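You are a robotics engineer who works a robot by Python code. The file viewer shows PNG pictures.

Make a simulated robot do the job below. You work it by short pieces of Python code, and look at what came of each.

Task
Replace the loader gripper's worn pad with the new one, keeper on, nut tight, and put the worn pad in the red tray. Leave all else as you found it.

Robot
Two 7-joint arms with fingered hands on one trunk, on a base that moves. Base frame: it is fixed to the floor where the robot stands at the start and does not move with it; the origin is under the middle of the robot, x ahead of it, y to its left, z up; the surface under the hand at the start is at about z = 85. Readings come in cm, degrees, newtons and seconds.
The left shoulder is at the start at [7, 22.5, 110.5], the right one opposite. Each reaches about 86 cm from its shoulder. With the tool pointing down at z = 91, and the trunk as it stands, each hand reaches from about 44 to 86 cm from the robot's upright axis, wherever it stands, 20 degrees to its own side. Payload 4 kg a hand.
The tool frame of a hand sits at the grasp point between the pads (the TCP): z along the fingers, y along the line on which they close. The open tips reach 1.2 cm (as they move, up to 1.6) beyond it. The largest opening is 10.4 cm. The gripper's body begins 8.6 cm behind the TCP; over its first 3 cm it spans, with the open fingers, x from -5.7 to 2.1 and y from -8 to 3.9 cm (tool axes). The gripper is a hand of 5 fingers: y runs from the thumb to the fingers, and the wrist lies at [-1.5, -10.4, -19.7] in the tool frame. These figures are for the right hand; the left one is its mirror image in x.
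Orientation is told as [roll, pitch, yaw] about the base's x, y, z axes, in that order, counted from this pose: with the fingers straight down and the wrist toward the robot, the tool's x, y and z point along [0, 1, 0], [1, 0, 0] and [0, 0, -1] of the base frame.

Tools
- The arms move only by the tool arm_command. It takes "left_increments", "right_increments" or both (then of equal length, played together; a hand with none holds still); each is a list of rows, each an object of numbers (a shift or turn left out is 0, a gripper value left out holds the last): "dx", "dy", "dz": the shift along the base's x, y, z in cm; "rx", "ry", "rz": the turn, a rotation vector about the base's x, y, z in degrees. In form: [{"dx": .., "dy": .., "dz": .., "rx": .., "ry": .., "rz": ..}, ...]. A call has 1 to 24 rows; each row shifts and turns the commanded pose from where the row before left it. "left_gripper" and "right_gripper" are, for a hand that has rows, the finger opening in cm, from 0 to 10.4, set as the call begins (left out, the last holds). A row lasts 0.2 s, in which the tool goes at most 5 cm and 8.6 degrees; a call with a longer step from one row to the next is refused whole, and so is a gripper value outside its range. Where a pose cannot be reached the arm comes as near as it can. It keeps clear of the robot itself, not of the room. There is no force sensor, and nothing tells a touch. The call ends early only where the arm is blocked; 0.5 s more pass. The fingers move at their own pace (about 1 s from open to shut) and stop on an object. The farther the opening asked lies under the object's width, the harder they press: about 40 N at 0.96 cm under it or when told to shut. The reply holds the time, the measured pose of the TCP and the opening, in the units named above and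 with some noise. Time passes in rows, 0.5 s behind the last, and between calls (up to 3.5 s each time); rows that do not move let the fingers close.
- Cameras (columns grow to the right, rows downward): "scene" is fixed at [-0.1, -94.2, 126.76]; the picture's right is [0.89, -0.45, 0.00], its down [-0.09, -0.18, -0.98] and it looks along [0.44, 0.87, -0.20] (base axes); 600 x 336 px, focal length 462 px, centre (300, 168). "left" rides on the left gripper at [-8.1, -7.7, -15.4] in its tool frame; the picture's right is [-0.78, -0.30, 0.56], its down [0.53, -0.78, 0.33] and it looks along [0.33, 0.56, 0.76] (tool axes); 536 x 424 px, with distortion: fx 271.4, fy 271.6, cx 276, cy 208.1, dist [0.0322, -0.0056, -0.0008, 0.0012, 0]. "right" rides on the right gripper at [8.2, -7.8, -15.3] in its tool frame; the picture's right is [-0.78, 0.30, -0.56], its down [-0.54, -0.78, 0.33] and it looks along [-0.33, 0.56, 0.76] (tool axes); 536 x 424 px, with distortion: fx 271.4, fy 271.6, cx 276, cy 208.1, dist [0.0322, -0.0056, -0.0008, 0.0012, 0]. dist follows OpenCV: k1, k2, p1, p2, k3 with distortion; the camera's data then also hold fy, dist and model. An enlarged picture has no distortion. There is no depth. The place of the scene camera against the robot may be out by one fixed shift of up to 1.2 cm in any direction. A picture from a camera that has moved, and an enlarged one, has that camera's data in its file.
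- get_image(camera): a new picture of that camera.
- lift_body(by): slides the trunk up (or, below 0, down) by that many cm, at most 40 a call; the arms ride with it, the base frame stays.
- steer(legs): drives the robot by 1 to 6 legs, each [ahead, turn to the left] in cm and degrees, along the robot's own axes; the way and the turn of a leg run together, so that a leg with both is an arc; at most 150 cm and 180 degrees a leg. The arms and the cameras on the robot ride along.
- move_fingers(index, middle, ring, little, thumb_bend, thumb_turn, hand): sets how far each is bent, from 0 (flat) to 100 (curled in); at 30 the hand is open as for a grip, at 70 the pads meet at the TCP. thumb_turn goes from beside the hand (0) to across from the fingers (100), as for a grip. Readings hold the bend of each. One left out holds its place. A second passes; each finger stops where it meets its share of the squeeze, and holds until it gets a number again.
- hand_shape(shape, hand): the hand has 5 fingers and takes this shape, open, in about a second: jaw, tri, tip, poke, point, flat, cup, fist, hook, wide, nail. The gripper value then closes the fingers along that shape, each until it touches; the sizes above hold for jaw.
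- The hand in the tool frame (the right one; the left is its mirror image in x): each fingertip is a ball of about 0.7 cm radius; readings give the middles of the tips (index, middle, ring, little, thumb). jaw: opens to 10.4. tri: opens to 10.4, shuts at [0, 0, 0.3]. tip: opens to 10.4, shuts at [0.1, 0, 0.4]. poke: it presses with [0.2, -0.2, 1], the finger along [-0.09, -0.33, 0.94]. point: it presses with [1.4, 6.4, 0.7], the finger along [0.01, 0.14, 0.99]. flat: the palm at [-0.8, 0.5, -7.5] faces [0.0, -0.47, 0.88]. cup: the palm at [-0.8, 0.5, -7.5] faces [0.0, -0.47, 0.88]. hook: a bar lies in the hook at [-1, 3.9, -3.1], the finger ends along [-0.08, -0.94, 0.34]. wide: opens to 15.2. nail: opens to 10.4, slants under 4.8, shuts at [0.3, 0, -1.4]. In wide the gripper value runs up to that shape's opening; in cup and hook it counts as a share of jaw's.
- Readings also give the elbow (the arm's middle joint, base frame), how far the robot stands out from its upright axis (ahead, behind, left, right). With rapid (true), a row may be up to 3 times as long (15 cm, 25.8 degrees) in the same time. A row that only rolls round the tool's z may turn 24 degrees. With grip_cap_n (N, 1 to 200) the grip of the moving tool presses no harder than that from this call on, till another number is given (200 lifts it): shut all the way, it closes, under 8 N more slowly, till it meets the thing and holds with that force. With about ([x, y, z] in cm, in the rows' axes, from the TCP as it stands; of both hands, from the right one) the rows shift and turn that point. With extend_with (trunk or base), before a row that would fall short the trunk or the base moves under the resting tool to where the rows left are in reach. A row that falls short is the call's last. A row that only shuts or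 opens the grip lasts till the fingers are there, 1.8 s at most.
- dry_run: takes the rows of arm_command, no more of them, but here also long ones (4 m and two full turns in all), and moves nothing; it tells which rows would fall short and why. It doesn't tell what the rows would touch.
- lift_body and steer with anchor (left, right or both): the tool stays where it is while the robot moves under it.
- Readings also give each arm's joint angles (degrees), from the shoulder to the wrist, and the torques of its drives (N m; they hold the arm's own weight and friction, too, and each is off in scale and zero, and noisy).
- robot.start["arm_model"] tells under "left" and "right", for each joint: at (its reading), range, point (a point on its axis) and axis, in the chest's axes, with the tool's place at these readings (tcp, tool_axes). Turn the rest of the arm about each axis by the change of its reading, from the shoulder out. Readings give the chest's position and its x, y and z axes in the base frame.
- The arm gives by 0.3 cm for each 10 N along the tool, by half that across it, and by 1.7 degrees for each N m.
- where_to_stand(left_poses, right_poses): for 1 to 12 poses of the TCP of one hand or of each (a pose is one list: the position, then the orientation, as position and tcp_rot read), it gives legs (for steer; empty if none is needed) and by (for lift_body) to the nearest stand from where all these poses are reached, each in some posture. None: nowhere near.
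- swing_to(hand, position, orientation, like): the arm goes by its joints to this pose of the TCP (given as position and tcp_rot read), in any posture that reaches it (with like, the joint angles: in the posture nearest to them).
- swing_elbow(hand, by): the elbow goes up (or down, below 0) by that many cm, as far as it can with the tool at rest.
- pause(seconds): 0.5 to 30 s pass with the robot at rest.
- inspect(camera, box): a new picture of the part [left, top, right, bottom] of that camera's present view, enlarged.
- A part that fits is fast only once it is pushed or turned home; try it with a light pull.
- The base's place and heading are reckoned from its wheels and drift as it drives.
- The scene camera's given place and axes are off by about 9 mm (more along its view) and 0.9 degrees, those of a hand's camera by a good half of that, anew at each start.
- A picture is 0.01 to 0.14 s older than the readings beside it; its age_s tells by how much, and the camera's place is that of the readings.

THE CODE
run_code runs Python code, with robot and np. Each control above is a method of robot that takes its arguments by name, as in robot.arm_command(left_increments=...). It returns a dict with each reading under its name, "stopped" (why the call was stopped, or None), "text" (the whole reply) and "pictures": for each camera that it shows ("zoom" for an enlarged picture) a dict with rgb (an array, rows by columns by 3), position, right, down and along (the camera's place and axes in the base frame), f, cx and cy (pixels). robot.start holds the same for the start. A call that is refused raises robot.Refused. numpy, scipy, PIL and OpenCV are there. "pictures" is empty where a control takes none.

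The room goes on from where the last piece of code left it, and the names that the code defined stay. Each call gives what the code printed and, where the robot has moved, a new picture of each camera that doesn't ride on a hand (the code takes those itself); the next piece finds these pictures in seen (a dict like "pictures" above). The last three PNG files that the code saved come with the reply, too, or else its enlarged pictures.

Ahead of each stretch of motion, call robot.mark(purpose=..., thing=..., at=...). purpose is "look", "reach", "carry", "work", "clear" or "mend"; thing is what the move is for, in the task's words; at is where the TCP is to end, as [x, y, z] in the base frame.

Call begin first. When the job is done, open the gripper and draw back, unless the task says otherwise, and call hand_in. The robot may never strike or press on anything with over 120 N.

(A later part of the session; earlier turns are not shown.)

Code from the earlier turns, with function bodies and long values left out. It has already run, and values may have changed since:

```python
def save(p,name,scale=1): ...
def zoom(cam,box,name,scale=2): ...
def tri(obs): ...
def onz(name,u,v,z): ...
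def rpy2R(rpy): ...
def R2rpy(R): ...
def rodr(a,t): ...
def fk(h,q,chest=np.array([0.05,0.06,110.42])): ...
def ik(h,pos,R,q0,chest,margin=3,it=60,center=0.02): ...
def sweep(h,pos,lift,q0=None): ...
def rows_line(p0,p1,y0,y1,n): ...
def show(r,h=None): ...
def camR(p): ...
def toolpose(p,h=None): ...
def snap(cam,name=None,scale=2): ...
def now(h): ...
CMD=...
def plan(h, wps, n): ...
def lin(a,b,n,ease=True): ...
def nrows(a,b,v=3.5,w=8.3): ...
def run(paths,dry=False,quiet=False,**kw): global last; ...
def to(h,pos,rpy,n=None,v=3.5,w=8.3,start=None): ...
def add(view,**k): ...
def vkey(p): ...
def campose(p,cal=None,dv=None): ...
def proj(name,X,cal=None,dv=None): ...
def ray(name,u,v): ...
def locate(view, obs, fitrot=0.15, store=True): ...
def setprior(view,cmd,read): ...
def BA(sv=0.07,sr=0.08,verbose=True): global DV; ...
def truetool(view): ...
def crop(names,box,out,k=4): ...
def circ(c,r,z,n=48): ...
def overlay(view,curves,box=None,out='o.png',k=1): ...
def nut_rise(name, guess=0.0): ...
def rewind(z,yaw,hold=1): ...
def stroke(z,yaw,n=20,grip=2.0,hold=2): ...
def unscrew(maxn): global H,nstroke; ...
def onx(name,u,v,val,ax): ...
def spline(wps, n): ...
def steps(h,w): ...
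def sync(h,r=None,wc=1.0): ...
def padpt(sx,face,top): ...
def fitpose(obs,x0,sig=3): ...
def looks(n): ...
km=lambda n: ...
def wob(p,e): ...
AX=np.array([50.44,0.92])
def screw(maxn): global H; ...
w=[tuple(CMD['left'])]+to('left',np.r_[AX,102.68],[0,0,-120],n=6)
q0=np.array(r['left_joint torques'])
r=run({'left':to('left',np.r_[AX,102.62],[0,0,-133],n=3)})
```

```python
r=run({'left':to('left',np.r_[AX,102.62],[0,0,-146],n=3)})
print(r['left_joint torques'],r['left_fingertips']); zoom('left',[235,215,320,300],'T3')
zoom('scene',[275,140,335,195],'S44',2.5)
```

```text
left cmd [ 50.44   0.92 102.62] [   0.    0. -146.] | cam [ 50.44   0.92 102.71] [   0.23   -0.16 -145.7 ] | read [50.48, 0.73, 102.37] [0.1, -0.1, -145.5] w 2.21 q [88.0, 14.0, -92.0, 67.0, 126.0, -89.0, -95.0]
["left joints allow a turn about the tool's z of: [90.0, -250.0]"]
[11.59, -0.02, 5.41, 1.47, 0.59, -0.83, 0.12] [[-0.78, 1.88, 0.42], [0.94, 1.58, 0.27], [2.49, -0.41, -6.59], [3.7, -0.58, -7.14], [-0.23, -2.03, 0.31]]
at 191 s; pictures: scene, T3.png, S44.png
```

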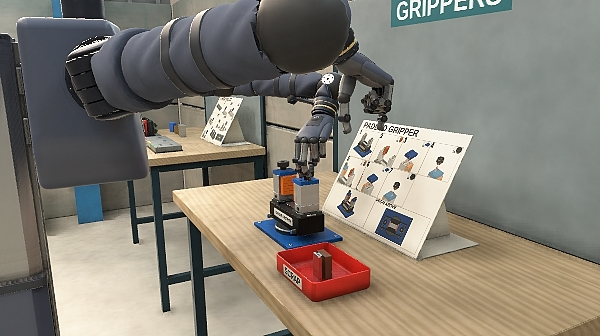

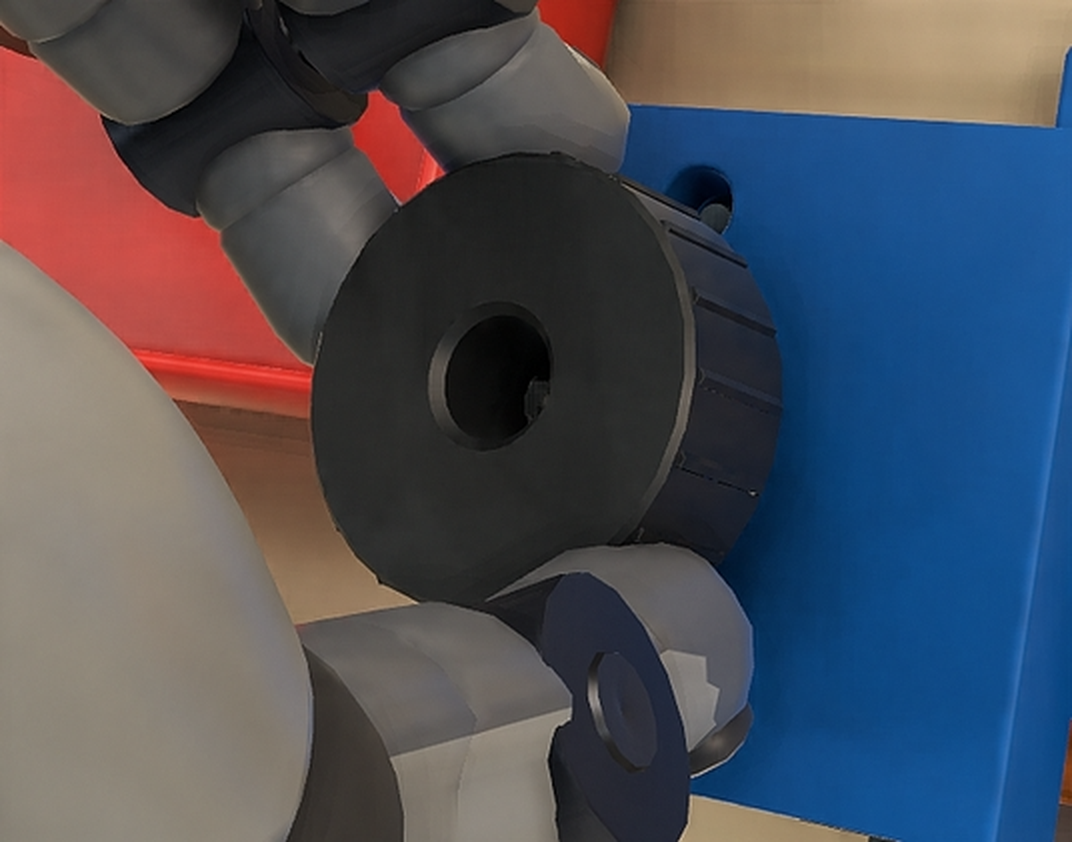

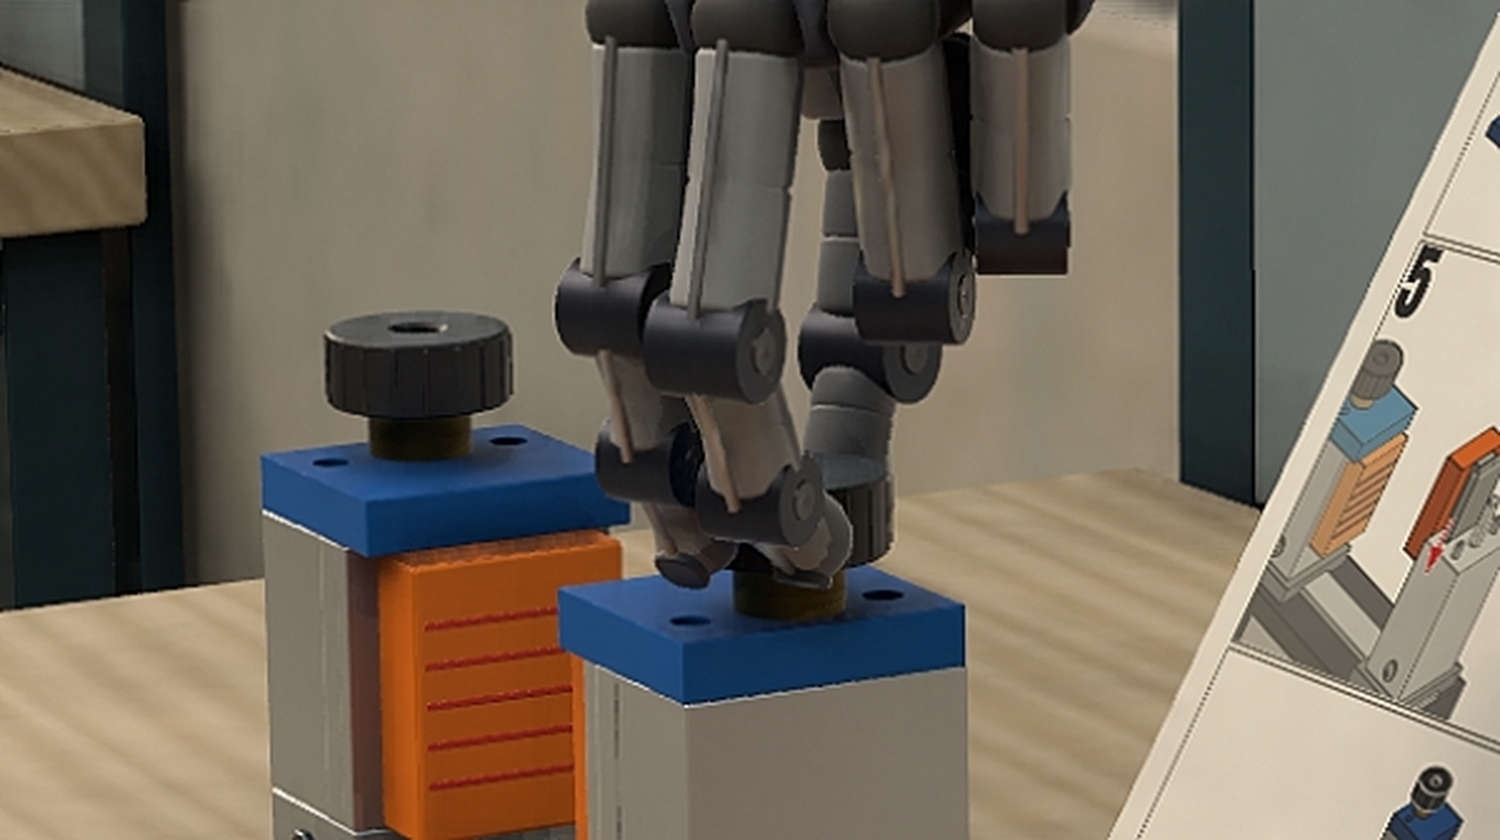

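```python
r=run({'left':to('left',np.r_[AX,102.62],[0,0,-160],n=3)})
print(r['left_joint torques'],r['left_fingertips']); zoom('left',[235,215,320,300],'T4')
zoom('scene',[275,140,335,195],'S45',2.5); print(nut_rise('S45',0.0))
```

```text
left cmd [ 50.44   0.92 102.62] [   0.    0. -160.] | cam [ 50.39   0.67 102.61] [   0.04   -0.4  -159.09] | read [50.48, 0.64, 102.49] [0.1, -0.5, -159.0] w 2.21 q [87.0, 10.0, -92.0, 60.0, 124.0, -98.0, -106.0]
["left joints allow a turn about the tool's z of: [70.0, -260.0]"]
[12.75, 0.46, 5.08, 1.53, 0.28, -1.12, 0.04] [[-0.93, 1.83, 0.41], [0.91, 1.51, 0.33], [2.49, -0.41, -6.59], [3.7, -0.58, -7.14], [-0.23, -2.03, 0.31]]
(np.float64(-0.028), 0.54, np.int64(-1))
at 192 s; pictures: scene, T4.png, S45.png
```

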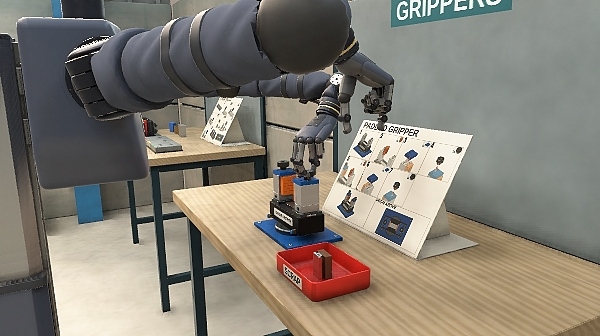

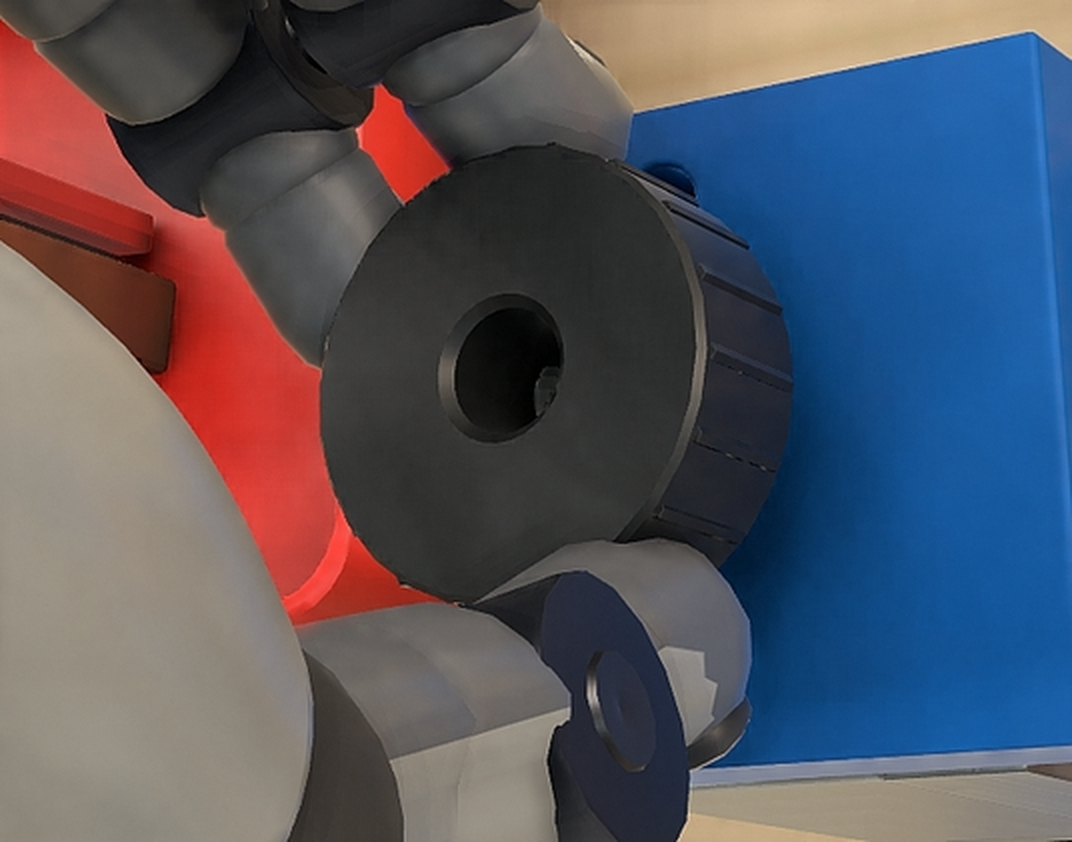

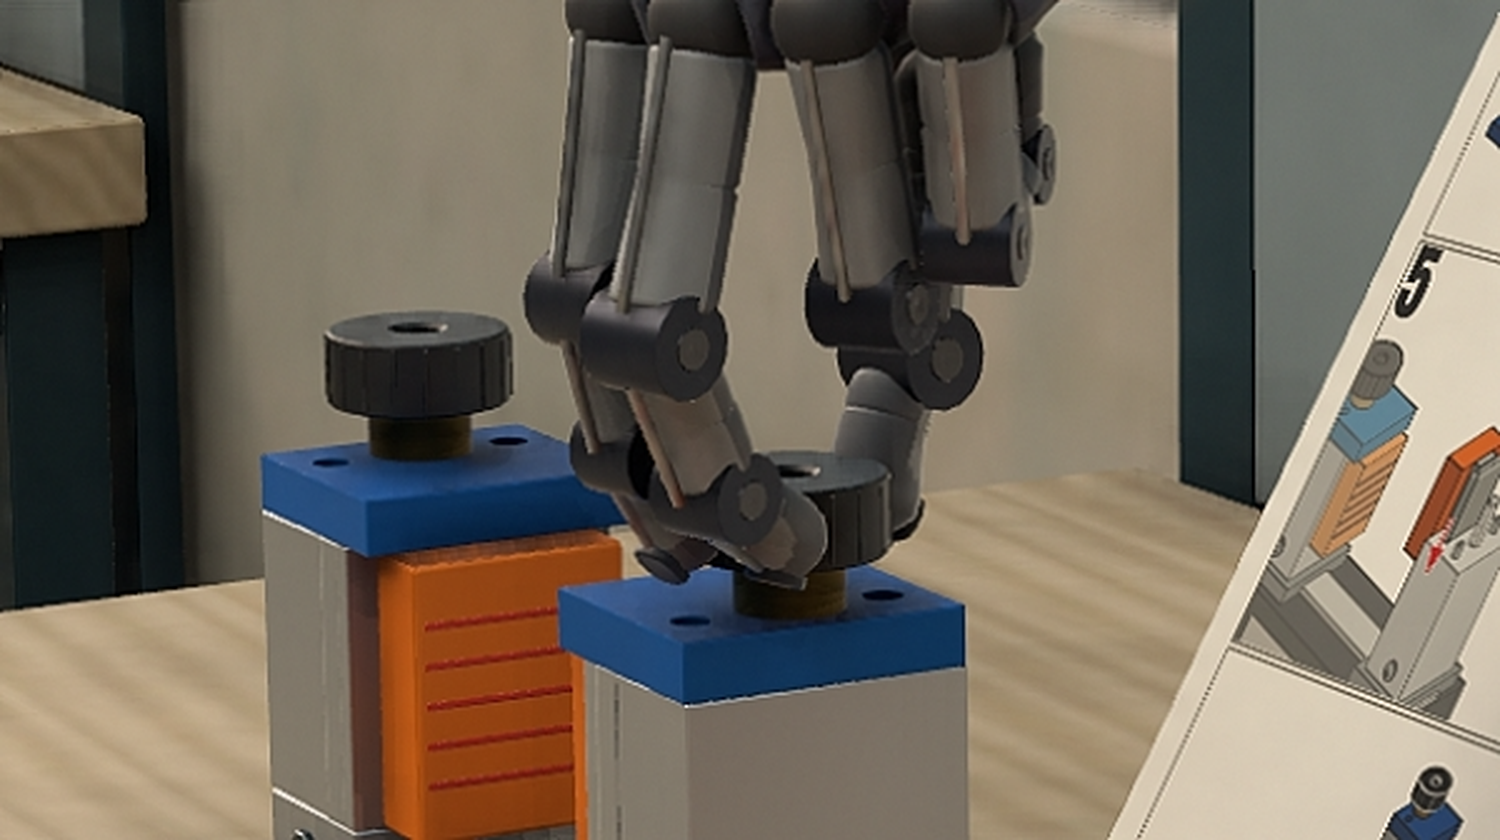

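```python
r=run({'left':to('left',np.r_[AX,102.62],[0,0,-171],n=3)})
print(r['left_joint torques'],r['left_fingertips']); zoom('left',[235,215,320,300],'T5')
zoom('scene',[275,140,335,195],'S46',2.5); print(nut_rise('S46',0.0))
crop(['S4','S45','S46'],[660,430,900,640],'c.png',5)
```

```text
left cmd [ 50.44   0.92 102.62] [   0.    0. -171.] | cam [ 50.47   0.67 102.66] [   0.3    -0.18 -170.02] | read [50.52, 0.48, 102.47] [0.3, -0.3, -170.0] w 2.22 q [89.0, 6.0, -94.0, 57.0, 125.0, -103.0, -116.0]
["left joints allow a turn about the tool's z of: [60.0, -270.0]"]
[12.21, 0.68, 4.89, 0.87, 0.21, -1.39, 0.01] [[-0.81, 2.03, 0.41], [0.91, 1.51, 0.33], [2.49, -0.41, -6.59], [3.7, -0.58, -7.14], [-0.22, -1.89, 0.26]]
(np.float64(-0.02), 0.69, np.int64(0))
at 193 s; pictures: scene, T5.png, S46.png, c.png
```

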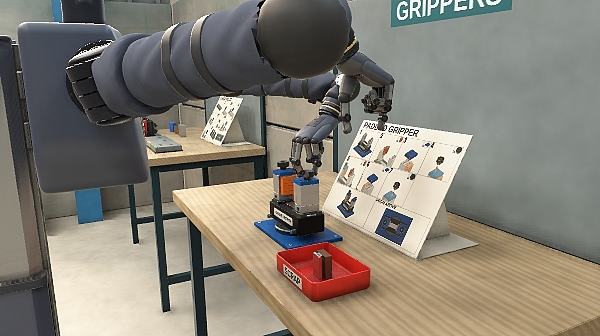

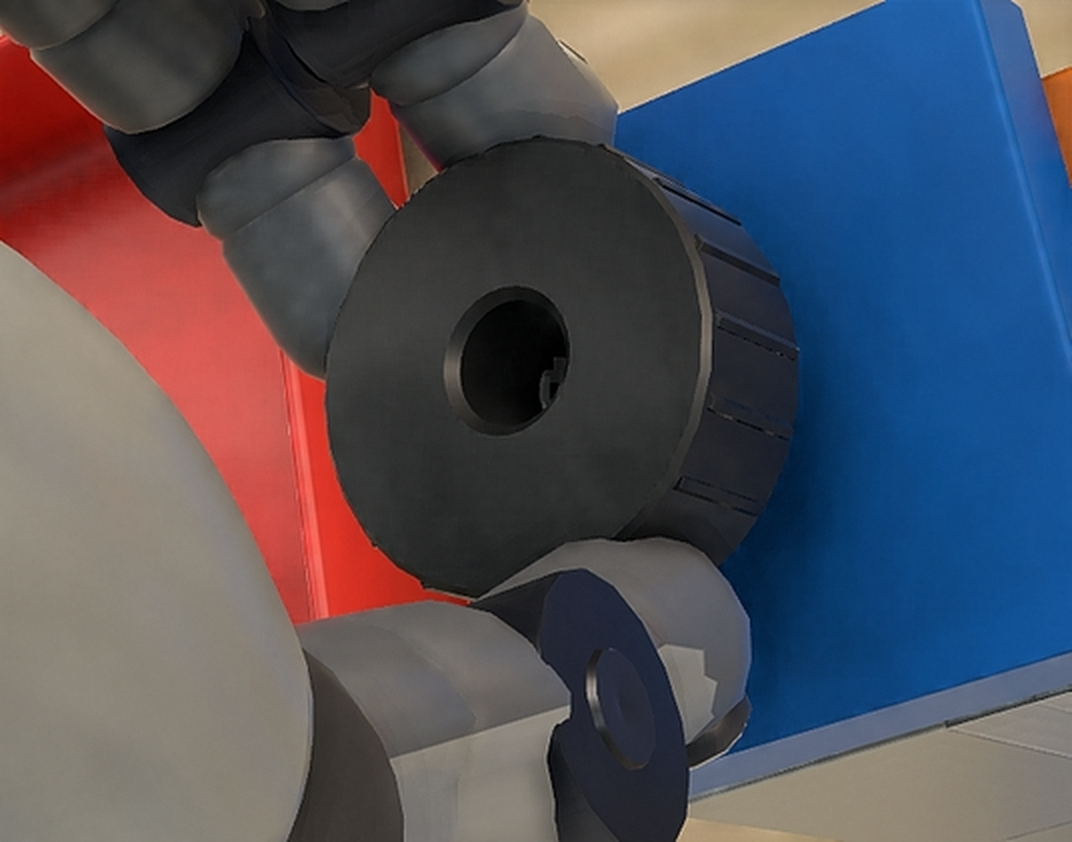

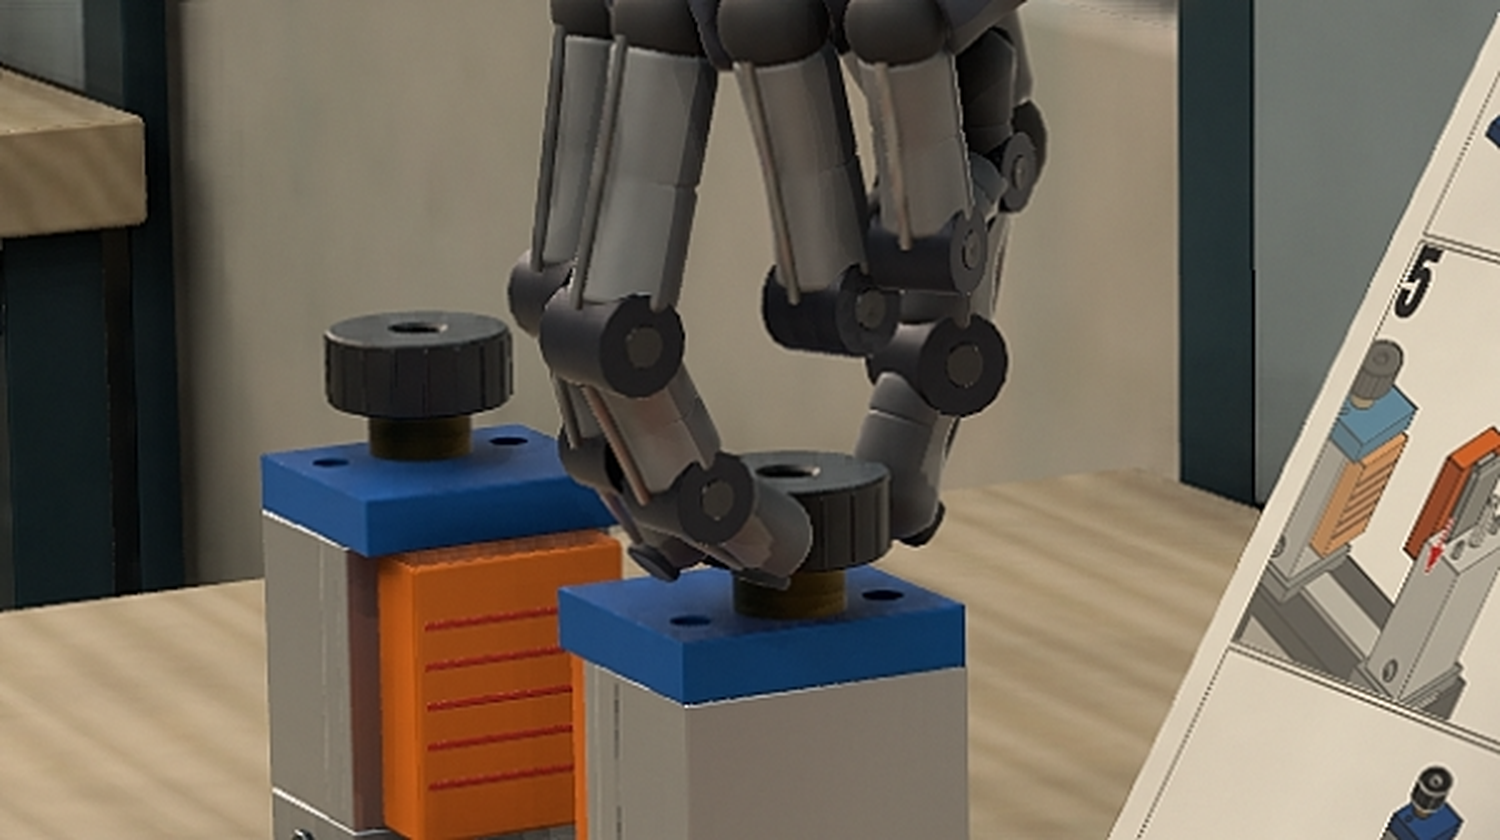

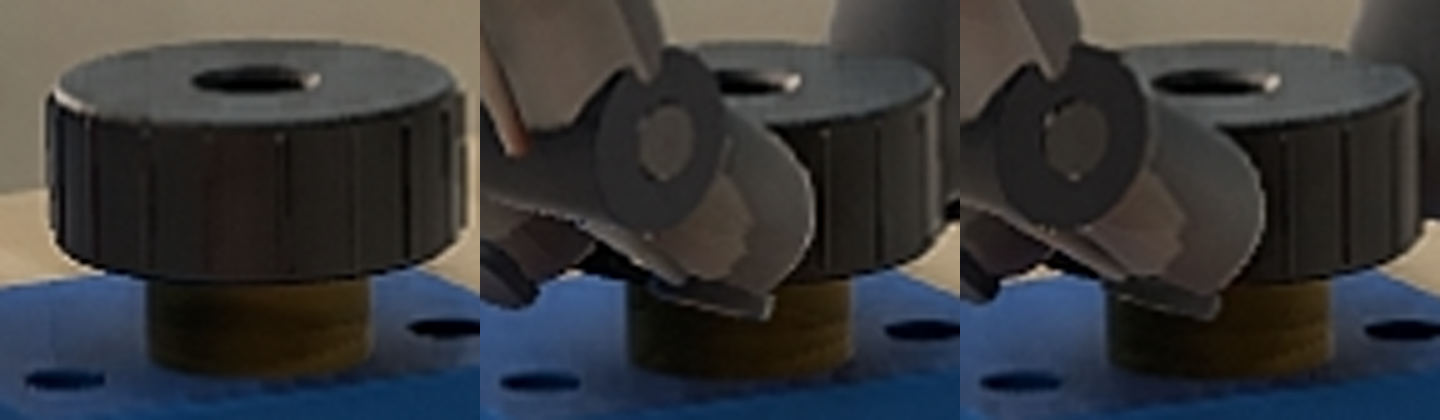

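```python
robot.mark(purpose='clear',thing='nut',at=[50,27,112])
r=run({'left':[(np.r_[AX,z],[0,0,-171]) for z in (102.62,102.7,103.5,105.2,107)]},left_gripper=6.0)
w=spline([CMD['left'],([50.4,8,110.5],[0,0,-140]),([50,27,112],[0,0,-75])],13)
print(steps('left',w))
r=run({'left':w})
snap('left','F1'); zoom('scene',[235,150,425,320],'F2',2.5); zoom('scene',[275,140,335,195],'F3',2.5); print(nut_rise('F3',0.0))
```

```text
left cmd [ 50.44   0.92 107.  ] [   0.    0. -171.] | cam [ 50.34   0.93 107.04] [   0.23   -0.06 -170.83] | read [50.49, 0.81, 106.97] [0.2, -0.1, -170.8] w 6.01 q [92.0, 6.0, -91.0, 57.0, 126.0, -107.0, -114.0]
["left joints allow a turn about the tool's z of: [60.0, -290.0]"]
(np.float64(2.5950823037476205), np.float64(8.000000000000018))
left cmd [ 50.  27. 112.] [  0.   0. -75.] | cam [ 49.96  26.96 112.01] [ -0.08  -0.27 -75.14] | read [50.06, 27.01, 111.73] [-0.1, -0.4, -75.1] w 6.01 q [103.0, 67.0, -96.0, 98.0, 123.0, -69.0, -47.0]
["left joints allow a turn about the tool's z of: [130.0, -200.0]"]
(np.float64(-0.012), 0.89, np.int64(0))
at 198 s; pictures: scene, F1.png, F2.png, F3.png
```

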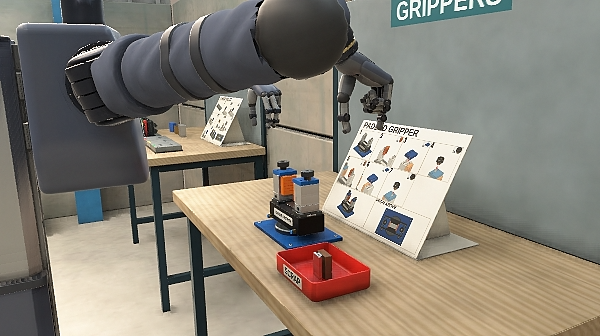

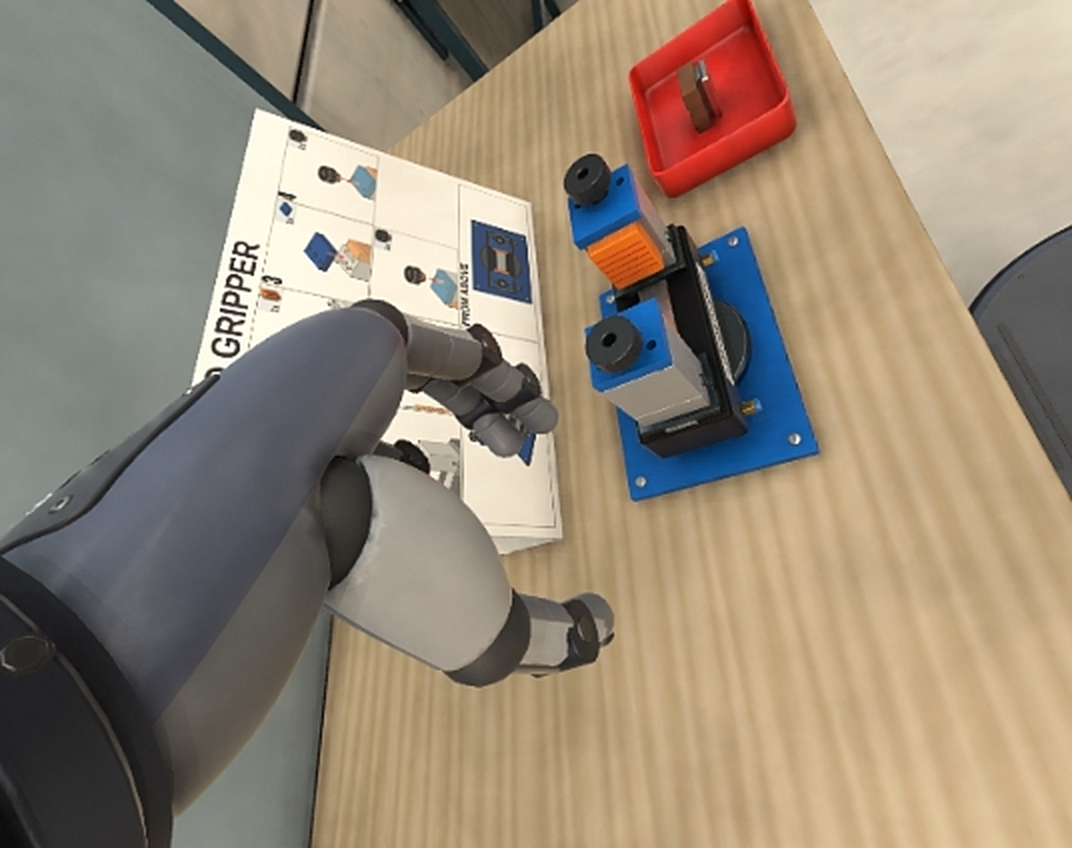

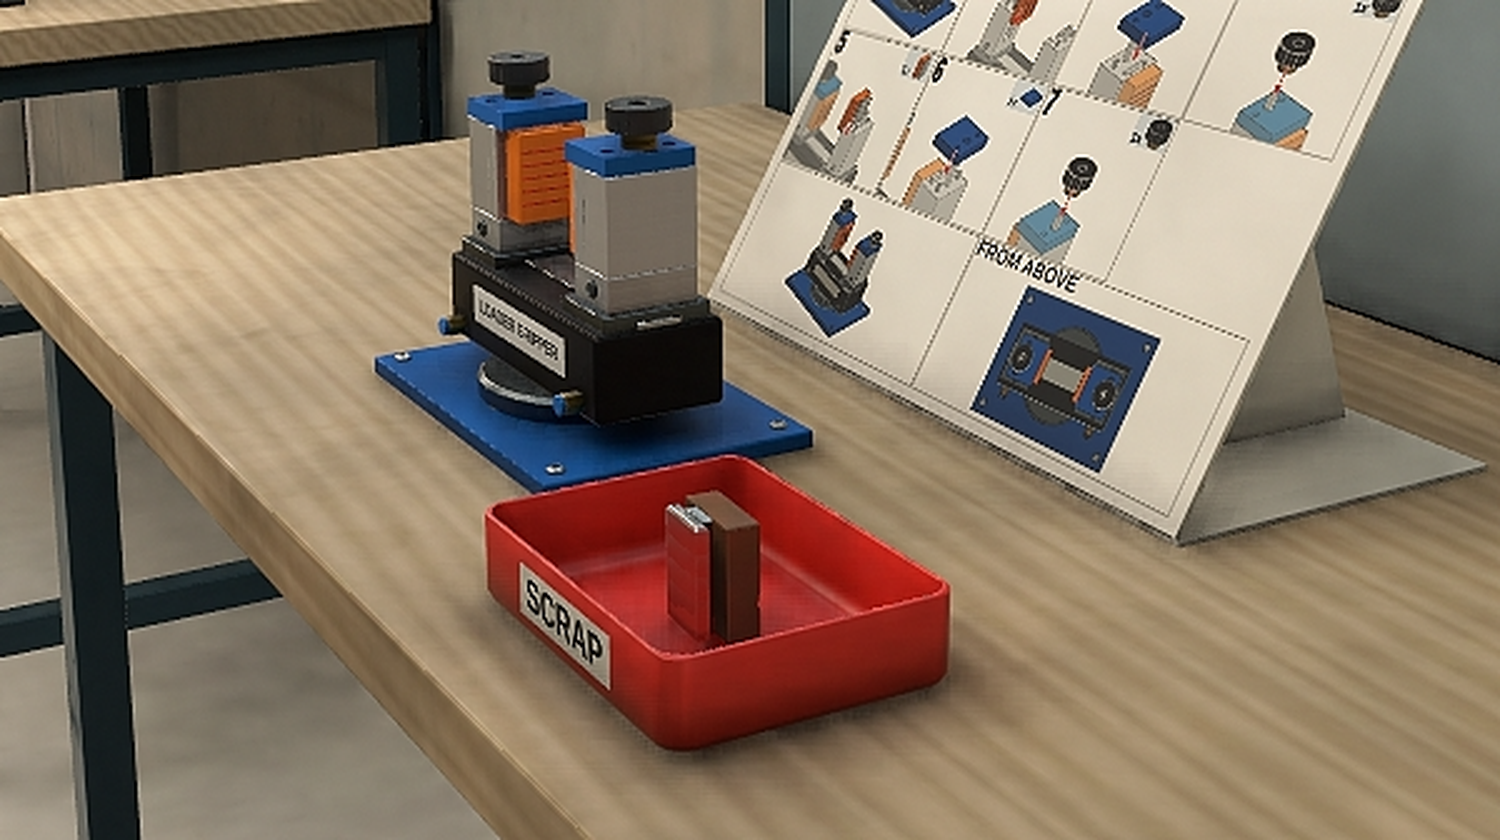

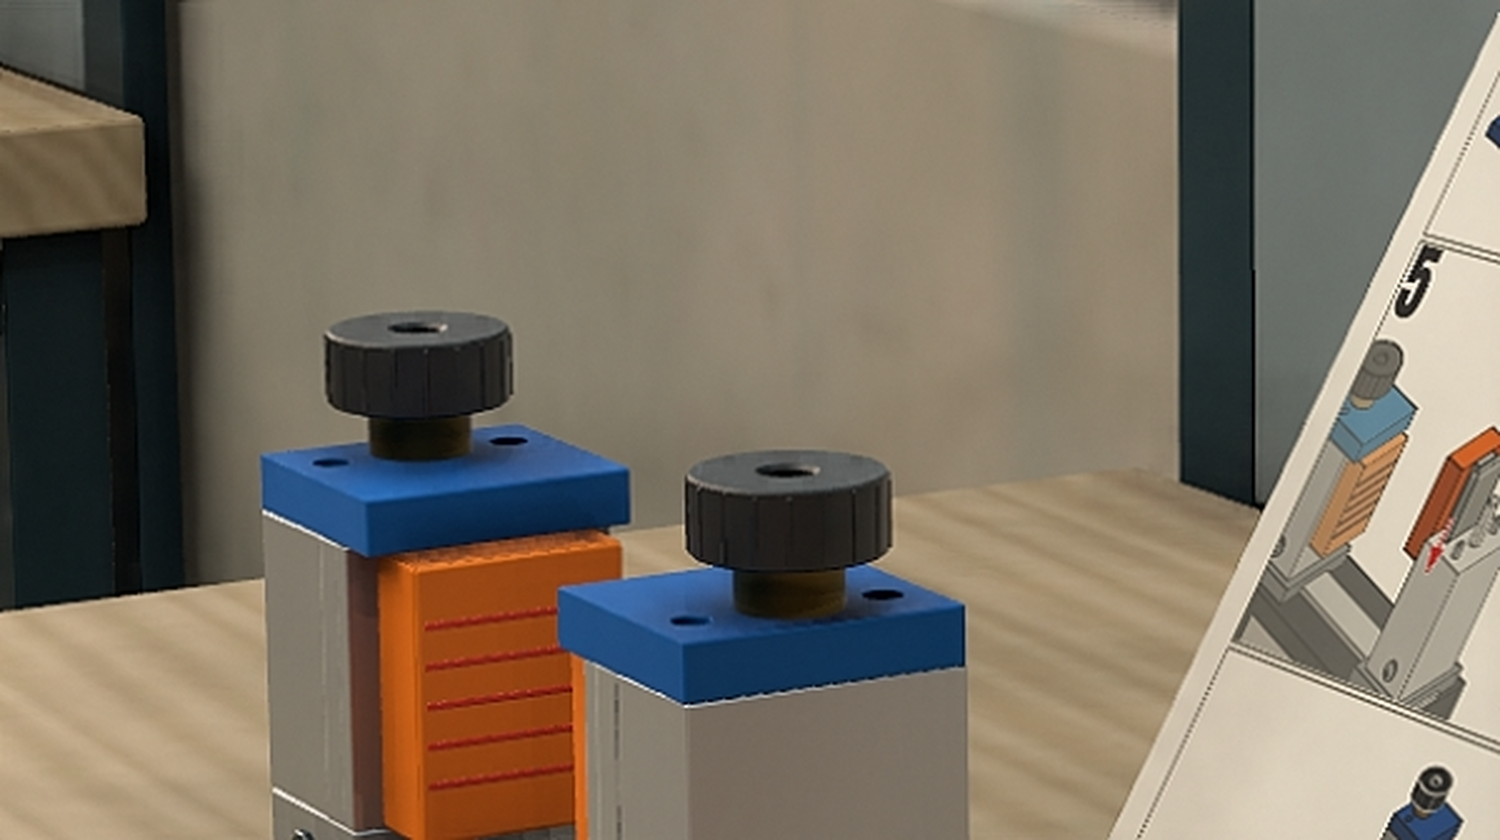

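Request:
hand_in()

```text
Handed in.
```

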